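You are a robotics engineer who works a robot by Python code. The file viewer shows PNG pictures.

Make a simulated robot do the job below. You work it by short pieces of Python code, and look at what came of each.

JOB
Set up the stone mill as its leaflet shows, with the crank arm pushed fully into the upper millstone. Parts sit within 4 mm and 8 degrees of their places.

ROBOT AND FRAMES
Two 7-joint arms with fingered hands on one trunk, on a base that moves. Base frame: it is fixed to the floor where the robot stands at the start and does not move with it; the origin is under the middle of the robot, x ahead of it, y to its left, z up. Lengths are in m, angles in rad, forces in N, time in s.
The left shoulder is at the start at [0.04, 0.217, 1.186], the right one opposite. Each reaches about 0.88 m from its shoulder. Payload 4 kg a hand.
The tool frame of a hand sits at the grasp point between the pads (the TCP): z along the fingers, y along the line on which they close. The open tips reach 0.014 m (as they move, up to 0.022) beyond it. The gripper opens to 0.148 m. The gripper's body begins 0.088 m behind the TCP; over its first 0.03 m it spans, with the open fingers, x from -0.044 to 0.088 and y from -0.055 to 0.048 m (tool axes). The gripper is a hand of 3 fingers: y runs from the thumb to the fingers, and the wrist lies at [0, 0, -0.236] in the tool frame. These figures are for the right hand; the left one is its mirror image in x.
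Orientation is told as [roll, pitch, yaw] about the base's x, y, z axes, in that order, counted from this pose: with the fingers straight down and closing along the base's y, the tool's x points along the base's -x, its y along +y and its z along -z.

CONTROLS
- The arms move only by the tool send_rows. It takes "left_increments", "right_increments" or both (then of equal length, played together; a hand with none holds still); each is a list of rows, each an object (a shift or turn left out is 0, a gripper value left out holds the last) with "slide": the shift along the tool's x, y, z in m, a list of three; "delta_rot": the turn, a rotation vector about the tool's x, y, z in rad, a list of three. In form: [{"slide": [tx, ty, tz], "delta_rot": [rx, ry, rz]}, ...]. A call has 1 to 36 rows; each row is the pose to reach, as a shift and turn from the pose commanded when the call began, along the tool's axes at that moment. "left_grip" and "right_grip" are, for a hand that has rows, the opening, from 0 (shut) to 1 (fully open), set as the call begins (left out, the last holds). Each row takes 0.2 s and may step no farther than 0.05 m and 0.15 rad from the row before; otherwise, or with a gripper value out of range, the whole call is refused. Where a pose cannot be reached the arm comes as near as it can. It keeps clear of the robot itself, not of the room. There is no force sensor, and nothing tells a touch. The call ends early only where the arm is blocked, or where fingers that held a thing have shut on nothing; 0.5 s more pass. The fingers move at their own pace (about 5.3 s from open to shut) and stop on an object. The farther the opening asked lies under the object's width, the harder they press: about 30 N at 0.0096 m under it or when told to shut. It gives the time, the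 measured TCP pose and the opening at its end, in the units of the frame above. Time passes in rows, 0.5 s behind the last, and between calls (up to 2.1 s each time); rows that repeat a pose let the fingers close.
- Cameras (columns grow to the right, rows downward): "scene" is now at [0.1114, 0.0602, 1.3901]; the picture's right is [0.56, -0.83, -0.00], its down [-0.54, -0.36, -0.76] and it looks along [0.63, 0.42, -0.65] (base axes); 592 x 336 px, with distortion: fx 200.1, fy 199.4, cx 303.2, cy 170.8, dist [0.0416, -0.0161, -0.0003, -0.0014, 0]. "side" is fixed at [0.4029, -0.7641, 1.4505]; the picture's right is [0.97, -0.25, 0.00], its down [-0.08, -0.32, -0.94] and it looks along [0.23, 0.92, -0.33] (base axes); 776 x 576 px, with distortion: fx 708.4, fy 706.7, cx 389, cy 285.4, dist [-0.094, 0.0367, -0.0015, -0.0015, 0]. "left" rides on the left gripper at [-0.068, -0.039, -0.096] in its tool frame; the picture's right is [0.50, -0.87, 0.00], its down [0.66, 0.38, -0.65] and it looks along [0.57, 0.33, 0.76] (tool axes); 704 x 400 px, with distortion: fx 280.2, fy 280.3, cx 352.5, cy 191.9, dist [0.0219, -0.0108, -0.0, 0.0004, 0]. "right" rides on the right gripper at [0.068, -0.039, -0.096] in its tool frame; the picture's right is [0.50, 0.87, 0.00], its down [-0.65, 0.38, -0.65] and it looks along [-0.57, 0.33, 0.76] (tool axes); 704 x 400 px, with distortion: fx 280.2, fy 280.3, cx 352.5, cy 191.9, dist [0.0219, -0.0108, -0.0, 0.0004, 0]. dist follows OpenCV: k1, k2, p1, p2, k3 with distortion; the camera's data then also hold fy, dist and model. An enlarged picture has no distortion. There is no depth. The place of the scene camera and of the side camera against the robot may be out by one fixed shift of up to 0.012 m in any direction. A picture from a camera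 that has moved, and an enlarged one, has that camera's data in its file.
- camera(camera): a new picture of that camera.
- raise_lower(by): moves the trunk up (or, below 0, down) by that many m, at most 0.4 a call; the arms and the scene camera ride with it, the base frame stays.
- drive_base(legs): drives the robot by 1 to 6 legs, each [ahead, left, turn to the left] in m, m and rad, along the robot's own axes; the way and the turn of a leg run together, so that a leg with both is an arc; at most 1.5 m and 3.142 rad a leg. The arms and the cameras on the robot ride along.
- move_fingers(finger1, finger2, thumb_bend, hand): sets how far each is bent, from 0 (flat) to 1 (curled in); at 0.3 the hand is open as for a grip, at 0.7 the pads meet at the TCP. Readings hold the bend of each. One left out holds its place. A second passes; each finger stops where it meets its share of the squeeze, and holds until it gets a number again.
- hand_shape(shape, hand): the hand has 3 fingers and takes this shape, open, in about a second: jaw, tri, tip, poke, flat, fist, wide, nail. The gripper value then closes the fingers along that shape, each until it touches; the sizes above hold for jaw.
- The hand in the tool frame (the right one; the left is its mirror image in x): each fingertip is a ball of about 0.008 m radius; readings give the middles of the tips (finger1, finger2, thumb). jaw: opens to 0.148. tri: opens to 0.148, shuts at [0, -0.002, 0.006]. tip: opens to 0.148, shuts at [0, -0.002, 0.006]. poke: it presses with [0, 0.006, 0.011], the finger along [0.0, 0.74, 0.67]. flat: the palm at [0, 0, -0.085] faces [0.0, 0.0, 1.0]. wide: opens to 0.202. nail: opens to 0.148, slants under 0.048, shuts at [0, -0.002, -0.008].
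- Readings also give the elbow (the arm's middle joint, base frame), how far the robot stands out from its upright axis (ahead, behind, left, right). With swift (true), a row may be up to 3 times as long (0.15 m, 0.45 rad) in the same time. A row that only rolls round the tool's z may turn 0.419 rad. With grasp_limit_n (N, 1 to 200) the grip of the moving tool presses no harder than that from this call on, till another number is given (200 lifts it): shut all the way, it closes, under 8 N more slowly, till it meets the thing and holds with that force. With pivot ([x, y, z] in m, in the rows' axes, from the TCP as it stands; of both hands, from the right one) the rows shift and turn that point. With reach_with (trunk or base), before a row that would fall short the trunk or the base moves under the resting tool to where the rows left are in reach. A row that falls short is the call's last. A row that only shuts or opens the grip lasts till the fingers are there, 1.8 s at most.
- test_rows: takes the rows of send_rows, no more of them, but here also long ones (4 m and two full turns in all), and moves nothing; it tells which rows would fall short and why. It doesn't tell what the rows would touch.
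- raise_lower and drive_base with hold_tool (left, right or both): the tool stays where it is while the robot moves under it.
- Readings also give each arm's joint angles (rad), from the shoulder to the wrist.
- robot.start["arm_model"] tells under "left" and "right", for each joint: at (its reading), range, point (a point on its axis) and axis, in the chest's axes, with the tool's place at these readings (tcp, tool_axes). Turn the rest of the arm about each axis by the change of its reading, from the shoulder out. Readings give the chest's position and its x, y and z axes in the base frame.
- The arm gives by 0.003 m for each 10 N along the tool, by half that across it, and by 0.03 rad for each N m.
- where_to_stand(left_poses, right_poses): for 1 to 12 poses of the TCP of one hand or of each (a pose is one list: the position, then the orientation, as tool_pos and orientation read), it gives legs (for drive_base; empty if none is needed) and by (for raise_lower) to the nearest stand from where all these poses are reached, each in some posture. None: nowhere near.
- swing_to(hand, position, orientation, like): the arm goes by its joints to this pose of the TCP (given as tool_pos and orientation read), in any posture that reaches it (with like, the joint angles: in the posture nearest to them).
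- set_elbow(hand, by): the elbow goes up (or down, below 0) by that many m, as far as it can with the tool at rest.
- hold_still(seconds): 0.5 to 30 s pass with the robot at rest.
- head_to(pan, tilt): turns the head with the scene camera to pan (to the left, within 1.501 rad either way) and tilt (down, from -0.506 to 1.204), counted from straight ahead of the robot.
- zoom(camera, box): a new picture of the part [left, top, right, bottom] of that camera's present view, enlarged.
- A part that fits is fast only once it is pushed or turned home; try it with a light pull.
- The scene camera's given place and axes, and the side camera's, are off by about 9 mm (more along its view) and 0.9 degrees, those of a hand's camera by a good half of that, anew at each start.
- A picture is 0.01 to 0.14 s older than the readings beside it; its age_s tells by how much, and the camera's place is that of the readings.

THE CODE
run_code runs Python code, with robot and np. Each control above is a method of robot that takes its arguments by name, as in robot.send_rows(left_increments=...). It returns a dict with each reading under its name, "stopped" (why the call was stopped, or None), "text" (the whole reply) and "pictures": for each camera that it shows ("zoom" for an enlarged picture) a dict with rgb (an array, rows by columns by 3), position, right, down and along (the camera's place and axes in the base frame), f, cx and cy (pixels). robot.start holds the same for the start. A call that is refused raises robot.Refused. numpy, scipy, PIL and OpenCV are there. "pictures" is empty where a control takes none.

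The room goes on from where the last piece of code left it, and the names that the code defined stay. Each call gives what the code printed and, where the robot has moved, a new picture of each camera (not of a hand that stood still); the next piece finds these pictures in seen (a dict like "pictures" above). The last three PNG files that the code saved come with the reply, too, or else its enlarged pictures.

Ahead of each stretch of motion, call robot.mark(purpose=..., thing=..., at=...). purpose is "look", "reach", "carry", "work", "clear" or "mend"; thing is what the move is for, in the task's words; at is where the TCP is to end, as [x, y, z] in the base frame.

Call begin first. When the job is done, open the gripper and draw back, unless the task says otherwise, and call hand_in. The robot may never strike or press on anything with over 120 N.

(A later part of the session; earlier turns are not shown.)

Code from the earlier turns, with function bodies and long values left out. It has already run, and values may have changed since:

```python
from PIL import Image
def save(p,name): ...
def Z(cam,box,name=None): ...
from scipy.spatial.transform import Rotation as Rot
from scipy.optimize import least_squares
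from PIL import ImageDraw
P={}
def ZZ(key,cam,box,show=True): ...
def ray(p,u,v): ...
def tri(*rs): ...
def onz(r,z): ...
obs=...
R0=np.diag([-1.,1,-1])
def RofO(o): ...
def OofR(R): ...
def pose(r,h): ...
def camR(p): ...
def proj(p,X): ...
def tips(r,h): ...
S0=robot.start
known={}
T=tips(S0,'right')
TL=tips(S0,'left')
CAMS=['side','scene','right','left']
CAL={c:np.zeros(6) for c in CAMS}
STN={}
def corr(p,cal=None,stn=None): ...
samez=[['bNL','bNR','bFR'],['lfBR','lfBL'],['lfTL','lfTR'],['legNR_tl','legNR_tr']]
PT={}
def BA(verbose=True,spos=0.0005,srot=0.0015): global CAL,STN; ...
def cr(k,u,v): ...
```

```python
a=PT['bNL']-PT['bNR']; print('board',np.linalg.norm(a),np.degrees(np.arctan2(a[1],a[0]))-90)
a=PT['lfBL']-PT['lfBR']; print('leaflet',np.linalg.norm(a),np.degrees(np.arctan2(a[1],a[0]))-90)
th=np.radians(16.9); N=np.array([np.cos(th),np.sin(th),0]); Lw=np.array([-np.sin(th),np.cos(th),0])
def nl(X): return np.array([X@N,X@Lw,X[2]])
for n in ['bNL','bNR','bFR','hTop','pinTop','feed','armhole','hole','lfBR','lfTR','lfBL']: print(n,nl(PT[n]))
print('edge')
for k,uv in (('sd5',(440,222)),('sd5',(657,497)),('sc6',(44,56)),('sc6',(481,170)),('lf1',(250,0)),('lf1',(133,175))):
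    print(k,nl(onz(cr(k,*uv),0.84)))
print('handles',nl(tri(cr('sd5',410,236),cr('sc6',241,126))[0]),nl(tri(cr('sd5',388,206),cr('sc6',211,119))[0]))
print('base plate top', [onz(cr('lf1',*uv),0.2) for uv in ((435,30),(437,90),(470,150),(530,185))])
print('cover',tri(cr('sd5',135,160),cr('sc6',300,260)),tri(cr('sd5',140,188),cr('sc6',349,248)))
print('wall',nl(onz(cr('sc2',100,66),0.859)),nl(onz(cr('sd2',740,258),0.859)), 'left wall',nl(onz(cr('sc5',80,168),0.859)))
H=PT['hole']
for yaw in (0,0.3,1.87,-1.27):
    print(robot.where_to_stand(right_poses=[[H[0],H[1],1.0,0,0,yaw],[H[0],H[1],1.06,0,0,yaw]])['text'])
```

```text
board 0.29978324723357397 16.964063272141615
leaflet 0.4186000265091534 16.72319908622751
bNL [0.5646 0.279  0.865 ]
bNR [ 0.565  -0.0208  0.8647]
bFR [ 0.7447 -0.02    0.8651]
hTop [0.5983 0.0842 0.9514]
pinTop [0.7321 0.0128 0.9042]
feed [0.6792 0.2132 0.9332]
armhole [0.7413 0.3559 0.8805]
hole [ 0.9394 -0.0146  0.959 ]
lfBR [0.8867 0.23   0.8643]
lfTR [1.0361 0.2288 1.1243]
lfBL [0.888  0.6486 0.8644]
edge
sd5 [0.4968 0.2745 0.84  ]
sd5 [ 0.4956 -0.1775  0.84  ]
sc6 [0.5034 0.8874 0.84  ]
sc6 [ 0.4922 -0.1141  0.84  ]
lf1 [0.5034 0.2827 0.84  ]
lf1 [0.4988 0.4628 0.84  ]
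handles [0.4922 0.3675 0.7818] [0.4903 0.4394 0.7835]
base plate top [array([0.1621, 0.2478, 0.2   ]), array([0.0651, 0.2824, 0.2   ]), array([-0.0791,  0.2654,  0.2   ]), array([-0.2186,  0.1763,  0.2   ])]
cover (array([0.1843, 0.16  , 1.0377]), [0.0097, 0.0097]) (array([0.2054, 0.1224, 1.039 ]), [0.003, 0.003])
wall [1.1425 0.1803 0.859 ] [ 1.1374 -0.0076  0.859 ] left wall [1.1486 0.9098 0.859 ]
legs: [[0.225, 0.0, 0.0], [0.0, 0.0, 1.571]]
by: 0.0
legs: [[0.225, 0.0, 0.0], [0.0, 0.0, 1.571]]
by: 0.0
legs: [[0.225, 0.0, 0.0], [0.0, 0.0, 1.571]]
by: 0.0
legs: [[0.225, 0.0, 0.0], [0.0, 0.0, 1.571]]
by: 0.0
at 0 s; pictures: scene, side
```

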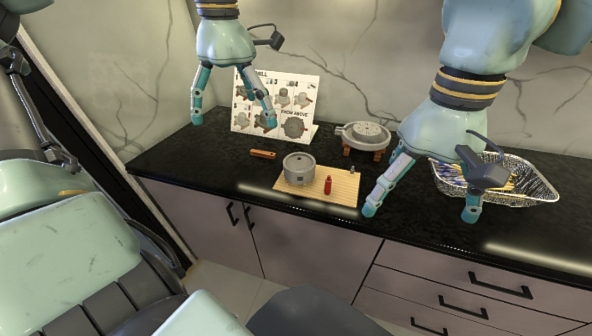

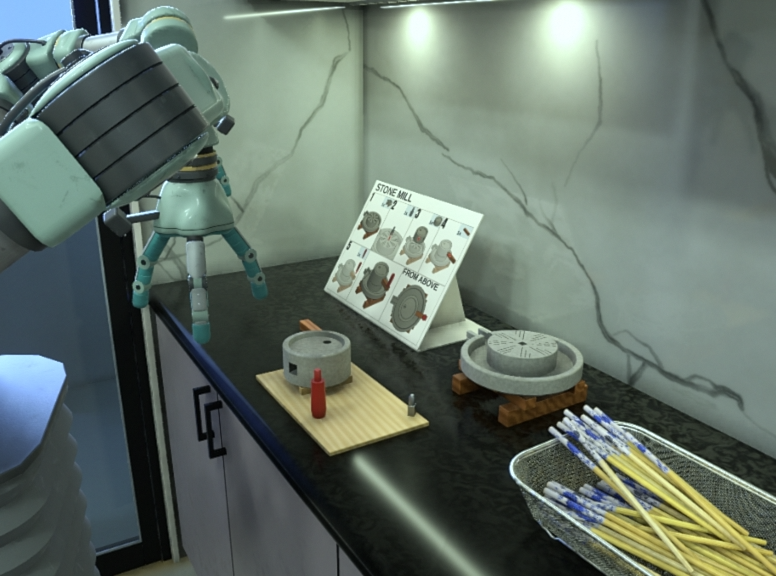

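```python
ST=0
def ZZ(key,cam,box,show=True):
    p=Z(cam,[int(round(b)) for b in box], key+'.png' if show else None); p['cam']=cam; p['st']=ST; P[key]=p; return p
def crop(key,box,s,name,pts=None,lines=None,grid=10,gain=1.0):
    l,t,r,b=[int(v) for v in box]
    a=P[key]['rgb']
    if gain!=1: a=(255*(a/255.)**(1/gain)).astype(np.uint8)
    im=Image.fromarray(a).crop((l,t,r,b)).resize(((r-l)*s,(b-t)*s),Image.BICUBIC); d=ImageDraw.Draw(im)
    f=lambda u,v:((u-l+.5)*s,(v-t+.5)*s)
    if grid:
        for u in range(-(-l//grid)*grid,r,grid): x=f(u,0)[0]; d.line([x,0,x,6],fill='yellow'); d.text((x+2,6),str(u),fill='yellow')
        for v in range(-(-t//grid)*grid,b,grid): y=f(0,v)[1]; d.line([0,y,6,y],fill='yellow'); d.text((8,y-5),str(v),fill='yellow')
    for L_ in (lines or []):
        uv=proj(corr(P[key]),np.array(L_)); d.line([f(*q) for q in uv],fill=(255,0,255))
    for X in (pts if pts is not None else []):
        x,y=f(*proj(corr(P[key]),X)[0]); d.line([x-4,y,x+4,y],fill='red'); d.line([x,y-4,x,y+4],fill='red')
    if name: im.save(name)
    return im
def hcat(ims,name):
    W=sum(i.width for i in ims);Hh=max(i.height for i in ims);o=Image.new('RGB',(W,Hh));x=0
    for i in ims:o.paste(i,(x,0));x+=i.width
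    o.save(name)
def around(key,X,h,s,**kw):
    u,v=proj(corr(P[key]),X)[0]; u=int(u);v=int(v); print(key,'origin',u-h,v-h,'scale',s); return crop(key,(u-h,v-h,u+h,v+h),s,None,**kw)
ZZ('sd6','side',[347,357,476,453],0);ZZ('sc7','scene',[303,142,401,198],0);ZZ('rt4','right',[293,208,410,274],0)
ZZ('sd7','side',[458,296,587,392],0)
print([P[k]['f'] for k in('sd6','sc7','rt4','sd7','sc2','rt2')])
X=PT['pinTop']-[0,0,0.02]
hcat([around('sd6',X,80,3,grid=20),around('sc7',X,30,8),around('rt4',X,60,4,grid=20)],'a.png')
X=PT['hole']
hcat([around('sd7',X,40,6,grid=20),around('sc2',X,20,12),around('rt2',X,24,10,grid=10)],'b.png')
ZZ('sc8','scene',[225,130,320,186])
```

```text
[4197.2, 1192.6, 1688.4, 4193.5, 1115.2, 1245.3]
sd6 origin 308 208 scale 3
sc7 origin 269 135 scale 8
rt4 origin 286 141 scale 4
sd7 origin 345 243 scale 6
sc2 origin 287 81 scale 12
rt2 origin 296 280 scale 10
at 0 s; pictures: a.png, b.png, sc8.png
```

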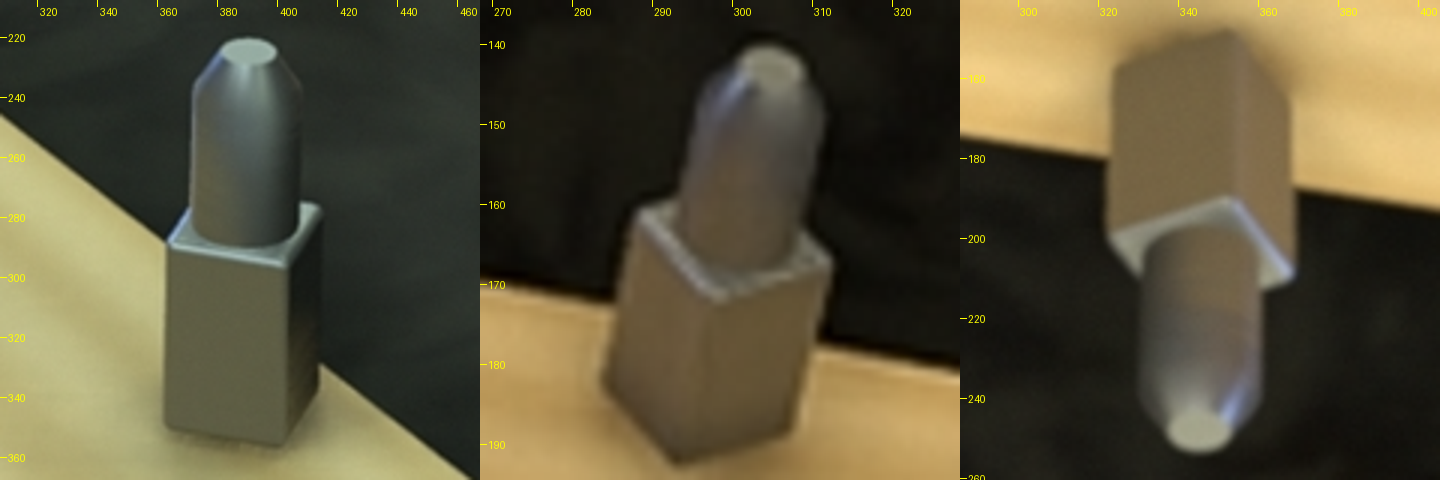

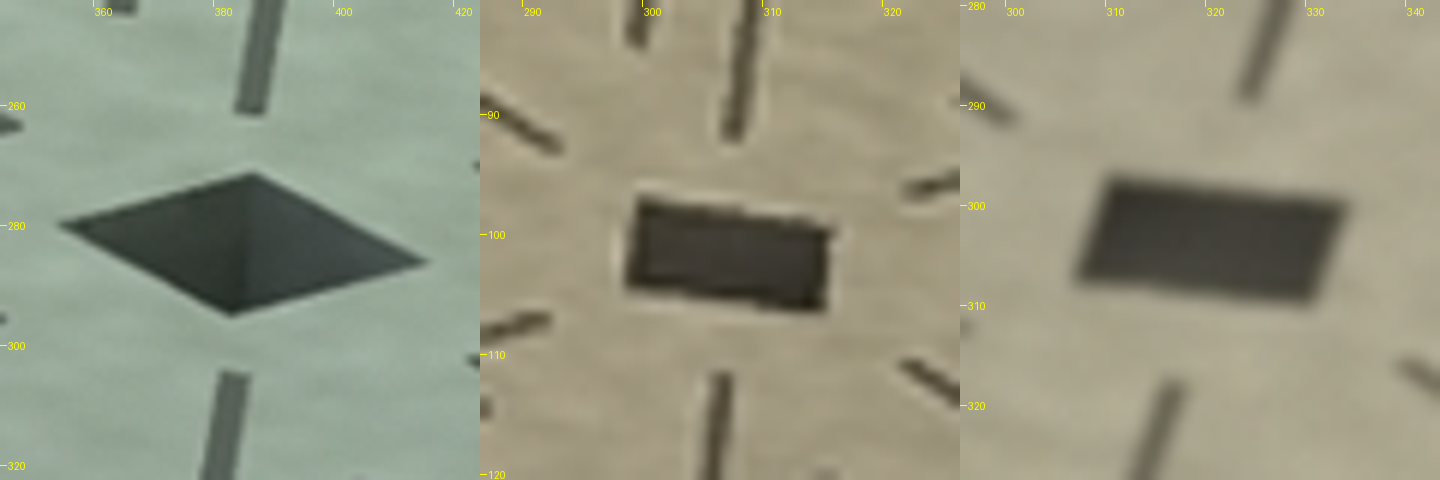

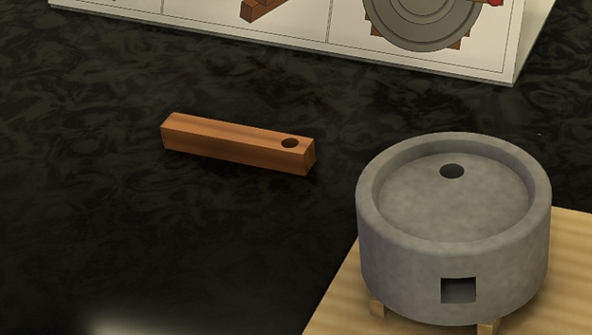

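```python
def U(o,s,x,y): return (o[0]+x/s-.5,o[1]+y/s-.5)
hc_sd=[U((345,243),6,*q) for q in [(56,225),(253,172),(430,261),(232,318)]]
hc_sc=[U((287,81),12,*q) for q in [(144,288),(158,197),(352,227),(346,313)]]
hc_rt=[U((296,280),10,*q) for q in [(390,202),(353,304),(113,282),(148,177)]]
obs['hole']={'sd7':tuple(np.mean(hc_sd,0)),'sc2':tuple(np.mean(hc_sc,0)),'rt2':tuple(np.mean(hc_rt,0))}
obs['pinTop']={'sd6':U((308,208),3,249,51),'sc7':U((269,135),8,292,68),'rt4':U((286,141),4,239,431)}
del obs['legNR_tl'],obs['legNR_tr']; samez.pop()
BA(False)
def sq(k,uvs,z,closed=True):
    X=np.array([nl(onz(cr(k,*uv),z)) for uv in uvs]); D=np.roll(X,-1,0)-X
    if not closed: D=D[:-1]
    print(k,'mean',X.mean(0),'len',np.linalg.norm(D,axis=1),'ang',(np.degrees(np.arctan2(D[:,1],D[:,0]))+45)%90-45); return X
print(nl(PT['hole']),nl(PT['pinTop']),PT['bFR'])
for k,c in(('sd7',hc_sd),('sc2',hc_sc),('rt2',hc_rt)): sq(k,c,PT['hole'][2])
zb=PT['bFR'][2]
sq('sd6',[U((308,208),3,*q) for q in [(166,245),(288,267),(323,206)]],zb+.019,0)
sq('sd6',[U((308,208),3,*q) for q in [(163,428),(284,446),(320,388)]],zb,0)
sq('sc7',[U((269,135),8,*q) for q in [(156,210),(238,302),(354,264)]],zb+.019,0)
sq('sc7',[U((269,135),8,*q) for q in [(120,380),(198,466),(314,430)]],zb,0)
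sq('rt4',[U((286,141),4,*q) for q in [(146,236),(272,196),(337,275)]],zb+.019,0)
print('crank')
print(sq('sc8',[(160,126),(172,112),(315,138),(305,153)],0.877)); print(sq('sc8',[(163,148),(306,176),(316,160)],0.859,0))
print(sq('sc8',[(281,142),(299,144.5)],0.877,0))
print('stone'); 
def circ(k,uvs,z):
    X=np.array([nl(onz(cr(k,*uv),z)) for uv in uvs]); s=least_squares(lambda c:np.linalg.norm(X[:,:2]-c[:2],axis=1)-c[2],[*X[:,:2].mean(0),.05]); return s.x,np.abs(s.fun).max()
for z in(.935,.94,.945): print(z,circ('sc8',[(363,190),(450,135),(545,195),(455,248),(385,155),(520,157),(520,232),(388,228)],z),circ('sd1',[(176,158),(288,111),(398,152),(288,203)],z))
print('cabinet', [nl(cr_[0]+cr_[1]*(1.145-cr_[0]@N)/(cr_[1]@N)) for cr_ in [ray(corr({**S0['pictures']['side'],'cam':'side'}),u,v) for u,v in ((364,8),(480,2))]])
sd={**S0['pictures']['side'],'cam':'side'}; sc={**S0['pictures']['scene'],'cam':'scene'}; rt={**S0['pictures']['right'],'cam':'right'}; lf={**S0['pictures']['left'],'cam':'left'}
print('sticks',nl(tri(ray(corr(sd),586,408),ray(corr(rt),219,294))[0]),'basket rim',nl(onz(ray(corr(sd),512,465),.93)),nl(onz(ray(corr(sd),630,424),.93)),nl(onz(ray(corr(rt),200,250),.93)))
print('shelf',[nl(onz(ray(corr(lf),*uv),0.0)) for uv in ((392,198),(418,322))],[nl(onz(ray(corr(lf),473,139),z)) for z in(.5,.6,.7,.8,.9)])
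```

```text
side [-0.0044  0.0032  0.0047  0.0011  0.0048 -0.0087] [0.0032 0.0024 0.0058 0.0028 0.0037 0.0034]
scene [-0.0072  0.0037 -0.0093 -0.0154  0.0048 -0.0006] [0.0021 0.0019 0.0016 0.0044 0.0044 0.003 ]
right [ 0.0054 -0.0011  0.0024  0.0066  0.0019 -0.0015] [0.0017 0.0014 0.0019 0.0043 0.0036 0.003 ]
left [ 0. -0. -0. -0. -0.  0.] [0.0039 0.0039 0.0055 0.0055 0.0055 0.0055]
cost 10.960825291694869
[ 0.94   -0.0143  0.9587] [0.7325 0.0127 0.9035] [0.7187 0.1976 0.8648]
sd7 mean [ 0.9401 -0.0142  0.9587] len [0.0126 0.0124 0.0128 0.0127] ang [ 0.3859  0.8983  1.589  -0.2873]
sc2 mean [ 0.9395 -0.0143  0.9587] len [0.0125 0.0124 0.0117 0.0128] ang [-0.5809 -1.6531  1.0296  2.2551]
rt2 mean [ 0.9399 -0.0144  0.9587] len [0.0117 0.0123 0.012  0.0123] ang [-0.2144  1.6595 -0.1853  0.3694]
sd6 mean [0.7341 0.0127 0.8838] len [0.0117 0.0121] ang [39.098  41.2974]
sd6 mean [0.7344 0.0129 0.8648] len [0.0115 0.0114] ang [42.9355 39.7099]
sc7 mean [0.7315 0.0131 0.8838] len [0.0123 0.0114] ang [38.6448 41.2733]
sc7 mean [0.7323 0.0132 0.8648] len [0.0116 0.0114] ang [39.8785 39.8727]
rt4 mean [0.7315 0.0133 0.8838] len [0.0117 0.0115] ang [39.1677 41.3883]
crank
sc8 mean [0.7471 0.4013 0.877 ] len [0.0188 0.1154 0.019  0.1156] ang [-0.0623  0.2596  0.3684  0.161 ]
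[[0.7375 0.4591 0.877 ]
 [0.7563 0.459  0.877 ]
 [0.7568 0.3436 0.877 ]
 [0.7378 0.3435 0.877 ]]
sc8 mean [0.7409 0.3816 0.859 ] len [0.1155 0.0199] ang [-0.2582  1.1787]
[[0.7346 0.4584 0.859 ]
 [0.734  0.3429 0.859 ]
 [0.754  0.3433 0.859 ]]
sc8 mean [0.7456 0.3585 0.877 ] len [0.0138] ang [4.0574]
[[0.7451 0.3654 0.877 ]
 [0.7461 0.3517 0.877 ]]
stone
0.935 (array([0.6602, 0.2063, 0.0554]), np.float64(0.0025026506931633413)) (array([0.6582, 0.2125, 0.0562]), np.float64(0.0008992853495937009))
0.94 (array([0.6543, 0.2043, 0.0548]), np.float64(0.0024753461332554932)) (array([0.6534, 0.2021, 0.0556]), np.float64(0.0008904859113098088))
0.945 (array([0.6483, 0.2024, 0.0542]), np.float64(0.0024480415733582755)) (array([0.6485, 0.1918, 0.0551]), np.float64(0.000881686473510182))
cabinet [array([1.145 , 0.9019, 1.5379]), array([1.145 , 0.4064, 1.5338])]
sticks [ 0.8752 -0.2265  0.9505] basket rim [ 0.7098 -0.259   0.93  ] [ 0.926  -0.2681  0.93  ] [ 0.7634 -0.2589  0.93  ]
shelf [array([-0.4922,  0.9007,  0.    ]), array([-1.9756,  1.8643,  0.    ])] [array([-0.1106,  0.2807,  0.5   ]), array([-0.035 ,  0.2715,  0.6   ]), array([0.0406, 0.2624, 0.7   ]), array([0.1163, 0.2533, 0.8   ]), array([0.1919, 0.2441, 0.9   ])]
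at 0 s; pictures: none, as the robot has not moved
```

```python
AM=S0['arm_model']
def fk(h,q):
    m=AM[h]; R=np.eye(3);t=np.zeros(3);pts=[]
    for i in range(7):
        p=np.array(m['point'][i]);a=np.array(m['axis'][i]);a=a/np.linalg.norm(a)
        pts.append(R@p+t)
        Ri=Rot.from_rotvec(a*(q[i]-m['at'][i])).as_matrix()
        t=t+R@(p-Ri@p);R=R@Ri
    return R@np.array(m['tcp'])+t,R@np.array(m['tool_axes']).T,np.array(pts)
Rz=lambda d:Rot.from_euler('z',d,degrees=True).as_matrix()
RC=Rz(16.9)
def W(n,l,z): return RC@np.array([n,l,z])
def Rdown(psi): return RC@Rz(psi)@R0
def Rhor(az,tilt,roll):
    z=np.array([np.cos(np.radians(tilt)),0,-np.sin(np.radians(tilt))]); x=np.array([np.sin(np.radians(tilt)),0,np.cos(np.radians(tilt))])
    return RC@Rz(az)@np.array([x,np.cross(z,x),z]).T@Rz(roll)
def ik(h,cp,cR,t,R,q0):
    lo,hi=np.array(AM[h]['range']).T; tt=cR.T@(t-cp);RR=cR.T@R
    def f(q):
        a,b,_=fk(h,q); return np.r_[a-tt,0.3*Rot.from_matrix(b@RR.T).as_rotvec(),0.002*(q-q0),0.0005*(q-(lo+hi)/2)]
    s=least_squares(f,np.clip(q0,lo+.031,hi-.031),bounds=(lo+.03,hi-.03),max_nfev=60)
    return s.x,np.linalg.norm(s.fun[:6]),nl(cp+cR@fk(h,s.x)[2][3])
def path_ik(cp,cR,q,keys,h='right',n=5):
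    t0,Ra,_=fk(h,q); t0=cp+cR@t0;Ra=cR@Ra
    for name,t,R in keys:
        rv=Rot.from_matrix(R@Ra.T).as_rotvec();em=0
        for s in np.linspace(0,1,n+1)[1:]:
            q,e,el=ik(h,cp,cR,t0+(t-t0)*s,Rot.from_rotvec(rv*s).as_matrix()@Ra,q);em=max(em,e)
        print(f'{name:10s}',q.round(2),round(e,4),round(em,4),el.round(2)); t0,Ra=t,R
    return q
keys=[('pin',W(.7325,.013,.90),Rdown(-20)),('pinup',W(.94,-.014,1.02),Rdown(-60)),('pinin',W(.94,-.014,.975),Rdown(-60)),
('stone',W(.654,.203,.91),Rdown(-10)),('stoneup',W(.94,-.014,1.03),Rdown(60)),('crank',W(.745,.37,.876),Rdown(90)),('crankpre',W(.94,-.165,1.0),Rdown(90)),('crankin',W(.94,-.115,1.0),Rdown(90)),
('mid',W(.7,-.05,1.0),Rhor(60,50,120)),('hand',W(.598,.084,.908),Rhor(60,8,0)),('hmid',W(.75,0,1.06),Rhor(30,0,90)),('hplace',W(.94,-.125,1.035),Rhor(0,-8,180))]
for hd,l in((35,.12),(45,.12)):
    print(hd); path_ik(W(.183,l,1.185),RC@Rz(hd),np.array(S0['right_joint angles']),keys)
```

```text
35
pin        [ 1.77  1.28 -1.99  2.01 -2.09  1.61  2.78] 0.0 0.0 [ 0.64 -0.24  1.2 ]
pinup      [ 1.83  0.94 -1.86  0.9  -2.05  1.97  2.52] 0.0 0.0 [ 0.69 -0.13  1.24]
pinin      [ 1.73  0.96 -1.81  0.93 -2.03  1.87  2.59] 0.0 0.0 [ 0.69 -0.14  1.21]
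stone      [ 1.43  0.78 -1.52  2.02 -2.3   1.92  2.97] 0.0 0.0 [ 0.7  -0.07  1.15]
stoneup    [ 1.85  0.93 -1.87  0.89 -2.06  1.99  0.41] 0.0 0.0 [ 0.69 -0.13  1.24]
crank      [ 1.53  0.29 -1.77  1.1  -2.    1.64  0.93] 0.0 0.0 [0.67 0.1  1.17]
crankpre   [ 1.89  1.14 -2.    0.79 -2.    1.91 -0.38] 0.0 0.0 [ 0.66 -0.2   1.23]
crankin    [ 1.87  1.09 -1.96  0.88 -2.    1.9  -0.25] 0.0 0.0 [ 0.67 -0.19  1.23]
mid        [ 1.67  1.99 -1.65  2.33 -1.81  1.07  0.12] 0.0 0.0 [ 0.44 -0.39  1.17]
hand       [ 2.25  2.54 -2.54  2.47 -1.68  0.58 -2.49] 0.0672 0.0672 [ 0.29 -0.34  0.98]
hmid       [ 2.65  2.54 -2.51  2.48 -2.83  0.67  0.2 ] 0.018 0.0531 [ 0.37 -0.29  0.92]
hplace     [ 2.94  2.54 -2.46  1.89 -2.83  0.39  1.69] 0.0609 0.0609 [ 0.44 -0.24  0.9 ]
45
pin        [ 1.63  1.57 -1.81  2.12 -2.19  1.71  2.74] 0.0 0.0001 [ 0.64 -0.25  1.18]
pinup      [ 1.71  1.26 -1.53  1.1  -2.38  2.18  2.48] 0.0 0.0 [ 0.7  -0.15  1.21]
pinin      [ 1.54  1.27 -1.43  1.13 -2.32  2.05  2.56] 0.0 0.0 [ 0.7  -0.15  1.19]
stone      [ 1.25  1.01 -1.3   2.17 -2.4   2.05  2.97] 0.0 0.0 [ 0.72 -0.07  1.12]
stoneup    [ 1.76  1.25 -1.57  1.09 -2.38  2.2   0.37] 0.0 0.0 [ 0.7  -0.15  1.21]
crank      [ 1.41  0.58 -1.53  1.34 -2.26  1.81  0.99] 0.0 0.0 [0.71 0.09 1.14]
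crankpre   [ 1.69  1.45 -1.52  0.96 -2.4   2.14 -0.46] 0.0 0.0 [ 0.67 -0.21  1.2 ]
crankin    [ 1.59  1.41 -1.4   1.05 -2.42  2.16 -0.34] 0.0 0.0 [ 0.68 -0.2   1.19]
mid        [ 1.57  2.28 -1.59  2.35 -1.7   1.02 -0.  ] 0.0 0.0 [ 0.42 -0.37  1.18]
hand       [ 1.81  2.42 -2.54  2.48 -2.83 -0.1  -1.04] 0.0576 0.0576 [ 0.36 -0.36  1.1 ]
hmid       [ 1.9   2.34 -2.32  2.48 -0.64 -0.58 -1.15] 0.0245 0.0374 [ 0.41 -0.36  1.09]
hplace     [ 2.73  2.49 -2.41  1.99 -0.24 -0.65 -0.32] 0.0 0.0 [ 0.47 -0.24  0.92]
at 0 s; pictures: none, as the robot has not moved
```

```python
qc=np.array([1.87,1.09,-1.96,0.88,-2.,1.9,-0.25])
for hd,l,z,n in((35,.12,1.3,.183),(10,.12,1.185,.183),(0,.15,1.25,.183)):
  for az,az2,sg in((45,10,1),(80,30,1)):
    print(hd,l,z,az,az2)
    k2=[('mid',W(.7,-.05,1.0),Rhor(az,50,120*sg)),('hand',W(.598,.084,.908),Rhor(az,8,0)),('hmid',W(.75,0,1.06),Rhor((az+az2)/2,0,90)),('hplace',W(.94,-.125,1.035),Rhor(az2,-8,180))]
    path_ik(W(n,l,z),RC@Rz(hd),qc,k2,n=4)
```

```text
35 0.12 1.3 45 10
mid        [ 1.72  1.93 -2.18  2.38 -2.52  0.77  0.88] 0.0 0.0 [ 0.45 -0.38  1.27]
hand       [ 2.16  2.54 -2.54  2.37 -1.75  0.51 -2.41] 0.164 0.164 [ 0.28 -0.35  1.12]
hmid       [ 2.44  2.54 -2.54  2.35 -2.75  0.4   0.24] 0.059 0.1367 [ 0.33 -0.32  1.06]
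hplace     [ 2.93  2.54 -2.54  1.62 -1.76  0.18  0.73] 0.0501 0.0574 [ 0.44 -0.24  1.01]
35 0.12 1.3 80 30
mid        [ 1.57  1.85 -2.    2.05 -1.41  0.76 -0.57] 0.0 0.0 [ 0.48 -0.37  1.29]
hand       [ 0.85  1.23 -2.25  1.87 -1.62 -1.19 -1.65] 0.0 0.0001 [ 0.61 -0.26  1.19]
hmid       [ 0.79  1.63 -1.82  2.03 -1.44 -1.11  0.05] 0.0 0.0 [ 0.55 -0.34  1.29]
hplace     [ 0.58  1.41 -1.53  1.37 -1.14 -1.28  1.91] 0.0 0.0 [ 0.58 -0.3   1.23]
10 0.12 1.185 45 10
mid        [ 1.52  1.26 -1.53  2.24 -2.17  1.09  0.69] 0.0 0.0 [ 0.45 -0.4   1.18]
hand       [-0.31  0.18 -0.04  2.39 -2.55  0.89 -2.37] 0.0 0.0452 [ 0.19 -0.17  0.83]
hmid       [ 0.22  0.06  0.26  2.34 -2.83  1.29 -0.7 ] 0.0067 0.0067 [ 0.37 -0.1   0.84]
hplace     [ 0.65 -0.12  0.71  1.6  -2.59  0.95  0.21] 0.0 0.0 [ 0.49 -0.02  0.91]
10 0.12 1.185 80 30
mid        [ 1.52  1.21 -1.52  1.89 -1.5   1.17 -0.46] 0.0 0.0 [ 0.47 -0.39  1.18]
hand       [ 0.98  1.11 -1.72  2.05 -2.45 -0.38 -1.13] 0.0 0.0 [ 0.46 -0.37  1.08]
hmid       [ 1.13  1.26 -1.48  2.04 -1.68 -0.26 -0.02] 0.0 0.0 [ 0.44 -0.4   1.13]
hplace     [ 1.08  1.03 -1.42  1.38 -1.62 -0.51  1.68] 0.0 0.0001 [ 0.5  -0.35  1.09]
0 0.15 1.25 45 10
mid        [ 1.36  1.06 -1.54  2.06 -2.17  0.94  0.57] 0.0 0.0 [ 0.42 -0.37  1.21]
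hand       [-0.06  0.63 -0.62  2.11 -2.75  0.26 -1.63] 0.0 0.0249 [ 0.23 -0.27  0.94]
hmid       [ 0.17  0.2  -0.03  2.11 -2.64  0.88 -0.58] 0.0 0.0 [ 0.31 -0.14  0.9 ]
hplace     [ 0.59  0.02  0.31  1.25 -2.05  0.57  0.12] 0.0 0.0 [ 0.45 -0.08  0.96]
0 0.15 1.25 80 30
mid        [ 1.39  0.98 -1.53  1.68 -1.47  1.14 -0.67] 0.0 0.0 [ 0.44 -0.36  1.21]
hand       [ 0.21  0.65 -0.54  1.88 -1.57  0.93 -2.97] 0.0329 0.0329 [ 0.31 -0.28  0.96]
hmid       [ 0.53  0.84 -0.66  1.78 -1.03  0.45 -1.34] 0.0 0.0 [ 0.37 -0.33  1.04]
hplace     [ 0.78  0.55 -0.61  0.95 -0.48  0.55 -0.56] 0.0 0.0 [ 0.46 -0.25  1.04]
at 0 s; pictures: none, as the robot has not moved
```

```python
tg=W(0.195,0.12,0)[:2]; turn=np.radians(54.9)
ab=Rz(-np.degrees(turn)/2)[:2,:2]@tg/(np.sin(turn/2)/(turn/2))
print(tg,ab)
robot.mark(purpose='reach',thing='pivot pin',at=[float(v) for v in PT['pinTop']])
r=robot.drive_base(legs=[[float(ab[0]),float(ab[1]),float(turn)]]); print(r['text'])
r=robot.head_to(pan=-0.62,tilt=0.7); print(r['text']); last=r
```

```text
[0.1517 0.1715] [0.2221 0.0855]
time: 3.3
left_tool_pos: [0.0405, 0.6835, 1.2156]
left_orientation: [-0.003, 0.004, 0.963]
left_width: 0.1479
left_shape: jaw
left_bend: [0.3, 0.3, 0.3]
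left_fingertips: [[-0.071, 0.0406, 0.0062], [0.0706, 0.0415, 0.0054], [0.0001, -0.0824, 0.0058]]
left_joint angles: [-0.188, 2.18, 0.585, 1.843, -1.609, 2.094, -1.726]
left_elbow: [-0.2003, 0.5503, 1.4035]
right_tool_pos: [0.3366, 0.5105, 1.1565]
right_orientation: [-0.004, 0.003, 0.959]
right_width: 0.1478
right_shape: jaw
right_bend: [0.3, 0.3, 0.3]
right_fingertips: [[0.0709, 0.041, 0.0063], [-0.0706, 0.0415, 0.0055], [0.0005, -0.0823, 0.006]]
right_joint angles: [2.182, 0.14, -1.648, 1.712, -1.543, 1.822, 2.527]
right_elbow: [0.5409, 0.3147, 1.3958]
trunk travel left (down, up): [-0.357, 0.149]
robot x, y, heading: [0.1483, 0.1699, 0.965]
stands out: [0.465, 0.276, 0.59, 0.289]
chest position: [0.1521, 0.1768, 1.186]
chest axes: [[0.5727, 0.8197, -0.0041], [-0.8197, 0.5727, -0.0021], [0.0007, 0.0046, 1.0]]
head pan, tilt: [0.588, 0.7]
time: 5.1
left_tool_pos: [0.0416, 0.6817, 1.217]
left_orientation: [-0.003, 0.002, 0.963]
left_width: 0.1479
left_shape: jaw
left_bend: [0.3, 0.3, 0.3]
left_fingertips: [[-0.071, 0.0406, 0.0062], [0.0706, 0.0415, 0.0054], [0.0001, -0.0824, 0.0058]]
left_joint angles: [-0.187, 2.18, 0.585, 1.843, -1.609, 2.094, -1.726]
left_elbow: [-0.2047, 0.547, 1.4015]
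right_tool_pos: [0.3356, 0.5085, 1.1554]
right_orientation: [-0.003, 0.003, 0.962]
right_width: 0.1478
right_shape: jaw
right_bend: [0.3, 0.3, 0.3]
right_fingertips: [[0.0709, 0.041, 0.0063], [-0.0706, 0.0415, 0.0055], [0.0005, -0.0823, 0.006]]
right_joint angles: [2.183, 0.14, -1.648, 1.714, -1.543, 1.822, 2.529]
right_elbow: [0.5423, 0.3141, 1.3968]
trunk travel left (down, up): [-0.357, 0.149]
robot x, y, heading: [0.1484, 0.1699, 0.965]
stands out: [0.464, 0.276, 0.59, 0.289]
chest position: [0.1511, 0.1763, 1.1858]
chest axes: [[0.5728, 0.8197, -0.0036], [-0.8197, 0.5728, -0.0017], [0.0006, 0.0039, 1.0]]
head pan, tilt: [-0.62, 0.7]
at 5 s; pictures: scene, right, left, side
```

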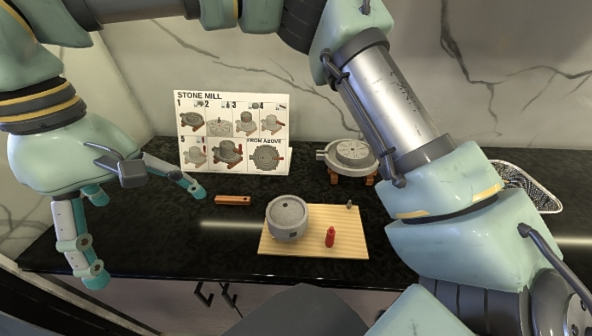

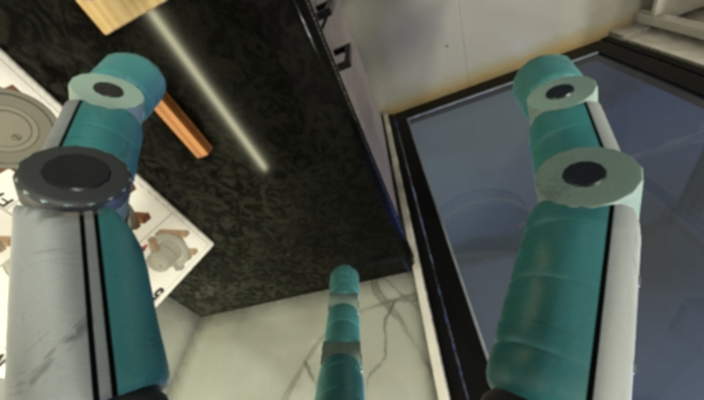

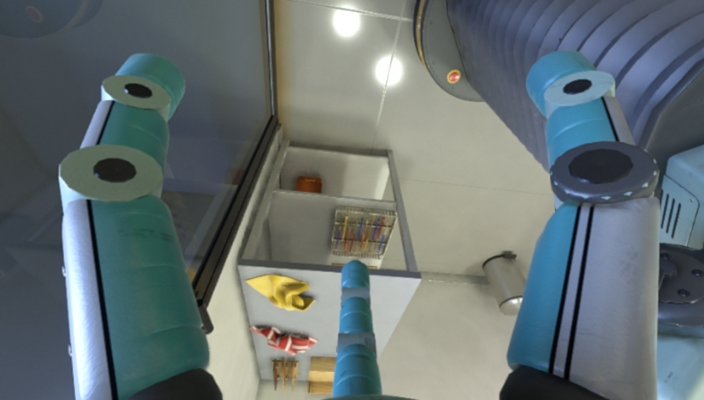

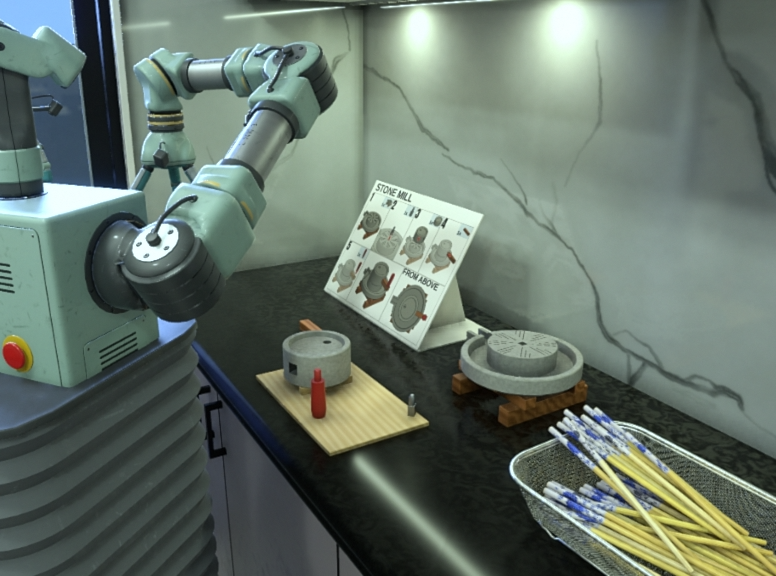

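```python
ST=1
ZZ('s1a','scene',[170,88,295,180]);ZZ('s1b','scene',[250,188,375,262]);ZZ('r1a','right',[0,0,300,280])
ZZ('s1c','scene',[300,130,400,190],0);ZZ('s1d','scene',[205,180,303,236],0);ZZ('s1e','scene',[255,192,353,250],0)
print({k:v for k,v in P['s1b'].items() if k!='rgb'})
```

```text
{'position': array([0.2617, 0.2288, 1.3903]), 'right': array([ 0.3348, -0.9423,  0.0035]), 'down': array([-0.6069, -0.2185, -0.7642]), 'along': array([ 0.7208,  0.2537, -0.645 ]), 'f': 908.8, 'cx': 253.8, 'cy': -78.2, 'age_s': 0.044, 'cam': 'scene', 'st': 1}
at 5 s; pictures: s1a.png, s1b.png, r1a.png
```

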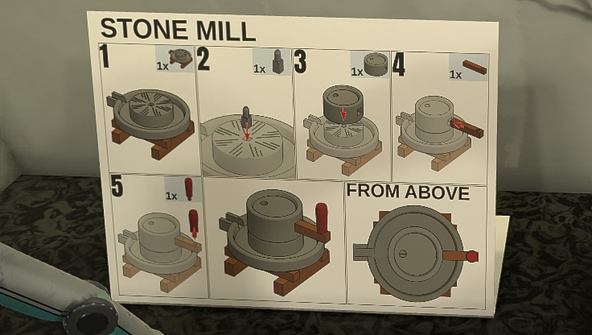

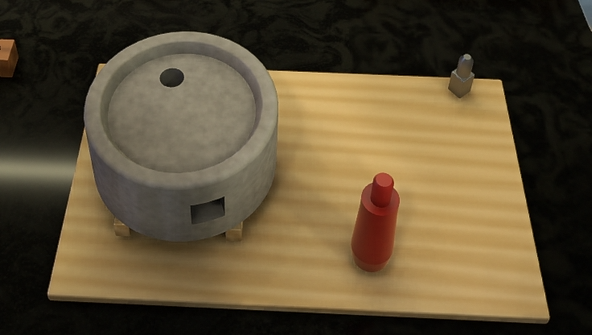

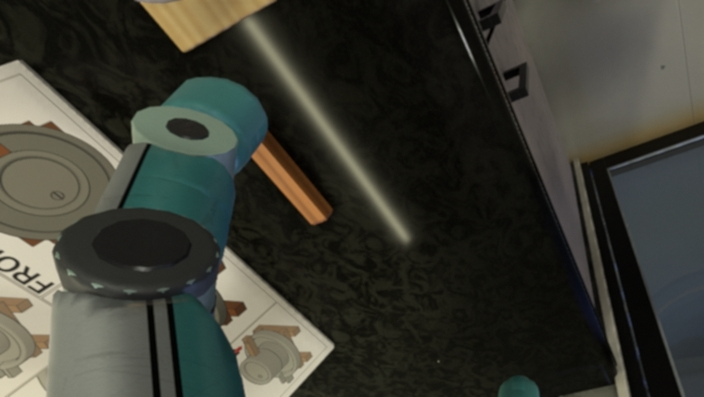

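```python
def add(k,**kw):
    for n,uv in kw.items(): obs.setdefault(n,{})[k]=uv
add('s1a',lfTL=(86.5,10.5),lfTR=(498.5,22),lfBR=(493.5,314),lfBL=(111.5,301),lfX=(345,180.5),lfX2=(487,185),lfFeed=(402.5,253.5))
add('s1b',bNL=(47.5,297),bNR=(549.5,319),bFR=(502,79.5),hTop=(383.5,180),pinTop=(467.5,56),feed=(172,77.5),sqTL=(190,206.5),sqTR=(224,197),sqBL=(191.5,224),sqBR=(224,215),bFL=(99,64))
add('r1a',lfBR=(18,62),lfBL=(333,347),lfFeed=(57,195.5),bFL=(183,52.5))
samez[0].append('bFL')
BA()
hcat([around('s1c',PT['hole'],24,10),around('s1d',W(.746,.40,.87),120,3,grid=20)],'a.png')
save(P['s1e'],'b.png');save(P['s1c'],'c.png')
```

```text
bNL [0.4588 0.4314 0.8649] [0.0015 0.0015 0.0016]
bNR [0.5469 0.1454 0.8644] [0.0016 0.0013 0.0016]
bFR [0.7183 0.198  0.865 ] [0.0022 0.0016 0.0017]
hTop [0.5479 0.2554 0.9511] [0.0015 0.0012 0.0014]
pinTop [0.697  0.2258 0.9036] [0.002  0.0015 0.0017]
feed [0.5877 0.4022 0.933 ] [0.0018 0.0016 0.0016]
sqTL [0.5132 0.3593 0.9204] [0.0015 0.0014 0.0015]
sqTR [0.5256 0.3428 0.9205] [0.0015 0.0013 0.0015]
sqBL [0.5132 0.359  0.9008] [0.0016 0.0014 0.0016]
sqBR [0.5255 0.3432 0.9005] [0.0016 0.0014 0.0016]
armhole [0.6058 0.5573 0.8798] [0.0032 0.0043 0.0034]
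hole [0.9031 0.2605 0.9586] [0.0029 0.002  0.002 ]
lfTL [0.8038 0.923  1.1241] [0.0036 0.0048 0.0021]
lfTR [0.9245 0.5212 1.1239] [0.0033 0.0027 0.002 ]
lfBR [0.7815 0.4791 0.8638] [0.0027 0.0023 0.0021]
lfBL [0.6604 0.8803 0.8639] [0.0029 0.004  0.0023]
lfX [0.7999 0.6488 0.9841] [0.003  0.0032 0.0022]
lfX2 [0.8442 0.5068 0.9841] [0.003  0.0025 0.0021]
lfFeed [0.7829 0.5811 0.9193] [0.0028 0.0025 0.0021]
rf1 [0.3099 0.0823 1.1495] [0.0008 0.0009 0.0009]
rf2 [0.453  0.0825 1.1496] [0.001  0.0014 0.0009]
rth [ 0.3817 -0.0416  1.1494] [0.0009 0.001  0.0008]
lf1 [0.4262 0.4241 1.2095] [0.0012 0.0012 0.001 ]
lf2 [0.2842 0.4251 1.2098] [0.001  0.0013 0.001 ]
lth [0.3555 0.3002 1.2101] [0.0012 0.0012 0.001 ]
bFL [0.6309 0.4839 0.8648] [0.0022 0.0019 0.0017]
side [-0.0035  0.0028  0.0062  0.0009  0.0036 -0.0089] [0.0026 0.0018 0.004  0.0019 0.0026 0.0027]
scene [-0.0061  0.0035 -0.0088 -0.0162  0.0035 -0.0019] [0.0015 0.0014 0.0012 0.0032 0.0034 0.0022]
right [ 0.0058 -0.0007  0.0031  0.0067  0.0027 -0.0028] [0.0015 0.0012 0.0014 0.0028 0.0029 0.0024]
left [ 0. -0.  0.  0. -0.  0.] [0.0039 0.0039 0.0055 0.0055 0.0055 0.0055]
cost 14.59953495789096
s1c origin 287 82 scale 10
s1d origin 52 -5 scale 3
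at 5 s; pictures: a.png, b.png, c.png
```

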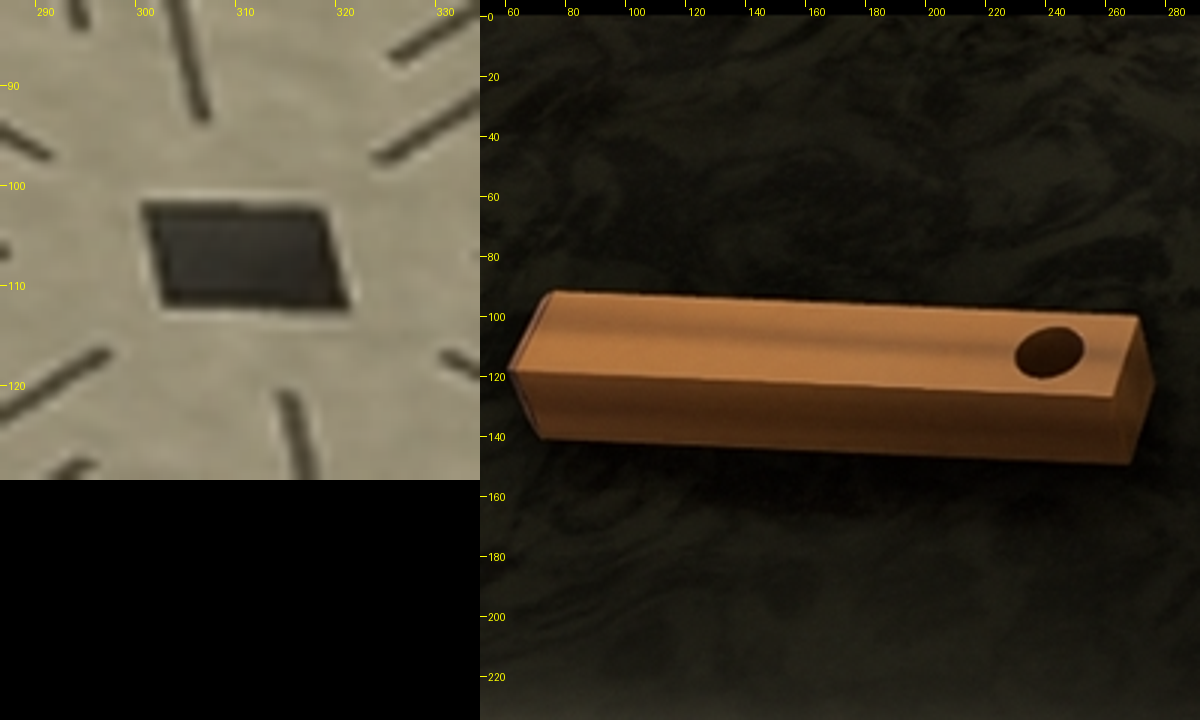

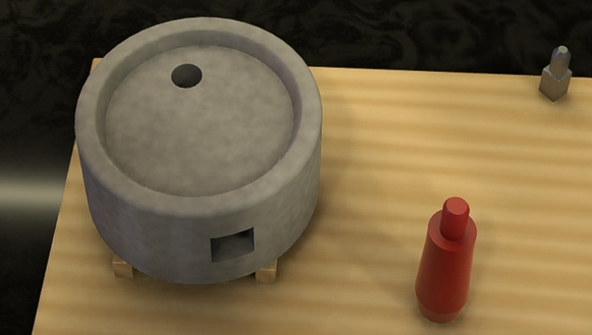

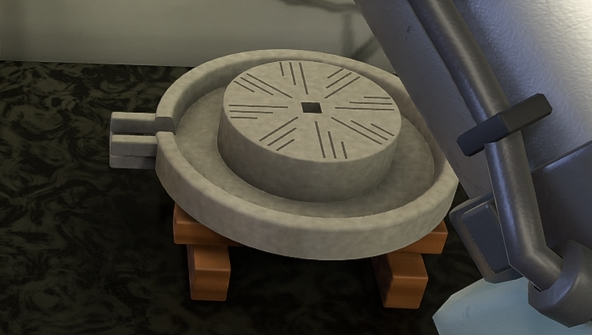

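```python
add('s1c',hole=tuple(np.mean([U((287,82),10,*q) for q in [(140,202),(326,207),(352,313),(163,308)]],0)))
add('s1d',armhole=U((52,-5),3,569.5,352))
def rows_for(t0,Ra,poses):
    return [{'slide':[float(v) for v in Ra.T@(t-t0)],'delta_rot':[float(v) for v in Rot.from_matrix(Ra.T@R).as_rotvec()]} for t,R in poses]
def plan(t0,Ra,way,v=0.04,w=0.12,blend=0.0,nmin=1):
    # dense path through waypoints, corners rounded, eased at both ends
    T=[t0];Q=[Rot.from_matrix(Ra).as_quat()];a,A=t0,Ra
    for t,R in way:
        rv=Rot.from_matrix(R@A.T).as_rotvec(); m=max(4,int(40*max(np.linalg.norm(t-a)/v,np.linalg.norm(rv)/w)))
        for s in np.linspace(0,1,m+1)[1:]:
            T.append(a+(t-a)*s); q=(Rot.from_rotvec(rv*s)*Rot.from_matrix(A)).as_quat(); Q.append(q if q@Q[-1]>0 else -q)
        a,A=t,R
    X=np.c_[np.array(T),np.array(Q)]
    k=min(int(blend*40),len(X)-2)
    if k>0:
        Xp=np.r_[2*X[0]-X[k:0:-1],X,2*X[-1]-X[-2:-k-2:-1]]; ker=np.ones(2*k+1)/(2*k+1)
        X=np.stack([np.convolve(Xp[:,i],ker,'valid') for i in range(7)],1)
    Rs=Rot.from_quat(X[:,3:]); ds=np.maximum(np.linalg.norm(np.diff(X[:,:3],axis=0),axis=1)/v,(Rs[1:]*Rs[:-1].inv()).magnitude()/w)+1e-9
    S=np.r_[0,np.cumsum(ds)]
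    n=max(nmin,int(np.ceil(S[-1]+(1.8 if S[-1]>2 else 0))))
    sp=np.minimum(np.minimum(np.arange(n)+1,n-np.arange(n))/2.7,1); u=np.cumsum(sp)/sp.sum()*S[-1]
    Y=np.stack([np.interp(u,S,X[:,i]) for i in range(7)],1)
    return [(y[:3],Rot.from_quat(y[3:]).as_matrix()) for y in Y]
def show(r,h='right'):
    t,R=pose(r,h); print('t',r['time'],'stopped',r['stopped'],'| nl',nl(t),'rpy',np.degrees(OofR(RC.T@R)).round(2),'w',r[h+'_width'],'bend',r[h+'_bend'],'\n q',r[h+'_joint angles'],'elbow',nl(np.array(r[h+'_elbow'])),'chest',r['chest position'],'\n tips',r[h+'_fingertips'])
READ={0:S0,1:last}
def after(r,h='right'):
    global last,ST
    last=r;ST+=1;READ[ST]=r;show(r,h)
    ex=[l for l in r['text'].split('\n') if not l.startswith(('time','left_','right_','trunk','robot x','stands','chest','head'))]
    if ex: print(ex)
    return r
def go(way,h='right',grip=None,test=False,v=0.04,w=0.12,blend=0.0,nmin=1,hold=0,**kw):
    t0,Ra=pose(last,h); ps=plan(t0,Ra,way,v,w,blend,nmin); ps+= [ps[-1]]*hold
    rows=rows_for(t0,Ra,ps); a={h+'_increments':rows}
    if test:
        r=robot.test_rows(**a); print(len(rows),'rows:',r['text']); return r
    if grip is not None: a[h+'_grip']=grip
    print(len(rows),'rows'); return after(robot.send_rows(**a,**kw),h)
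def mark(p,thing,at): robot.mark(purpose=p,thing=thing,at=[float(x) for x in at])
pin=PT['pinTop'].copy()
way=[(np.r_[pin[:2],0.96],Rdown(-12))]
r=go(way,test=True,v=0.03)
```

```text
19 rows: every row is in reach
right fingertips at the last pose, as now bent (base frame): [[0.623, 0.259, 0.955], [0.765, 0.271, 0.955], [0.704, 0.142, 0.955]]
at 5 s; pictures: scene, side
```

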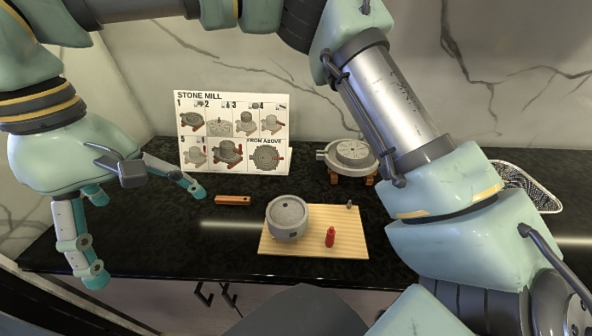

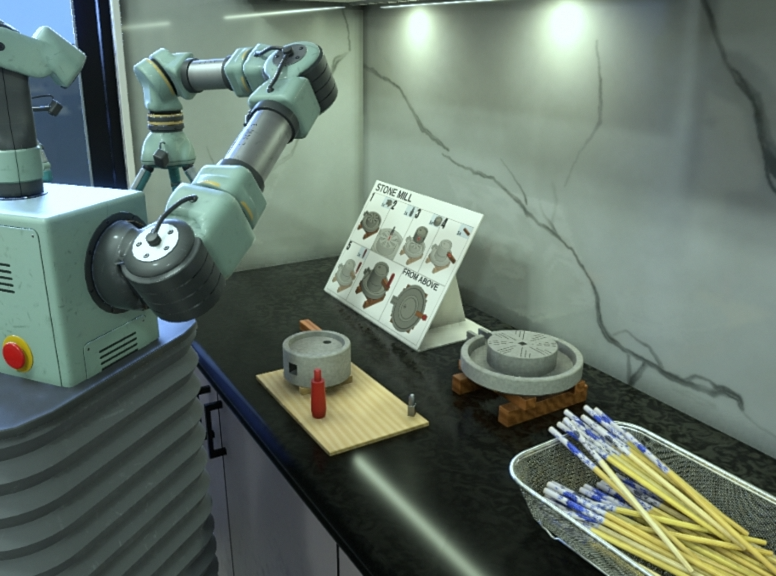

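```python
mark('reach','pivot pin',np.r_[pin[:2],0.90])
r=go(way,v=0.03,grip=0.2)
ZZ('r2a','right',[200,60,500,330]);ZZ('r2b','right',[0,0,704,400]);ZZ('d2','side',[330,250,500,430])
```

```text
19 rows
t 10.2 stopped None | nl [0.735  0.012  0.9598] rpy [ -0.06   0.23 -12.26] w 0.0304 bend [0.62, 0.62, 0.62] 
 q [2.061, 1.407, -2.087, 2.121, -2.091, 1.819, 2.569] elbow [ 0.6428 -0.2549  1.2148] chest [0.1539, 0.1741, 1.1858] 
 tips [[0.02, 0.011, 0.0048], [-0.0199, 0.0103, 0.0058], [0.0003, -0.0229, 0.0062]]
["right joints allow a turn about the tool's z of: [0.349, -5.585]"]
at 10 s; pictures: scene, right, side, r2a.png, r2b.png, d2.png
```

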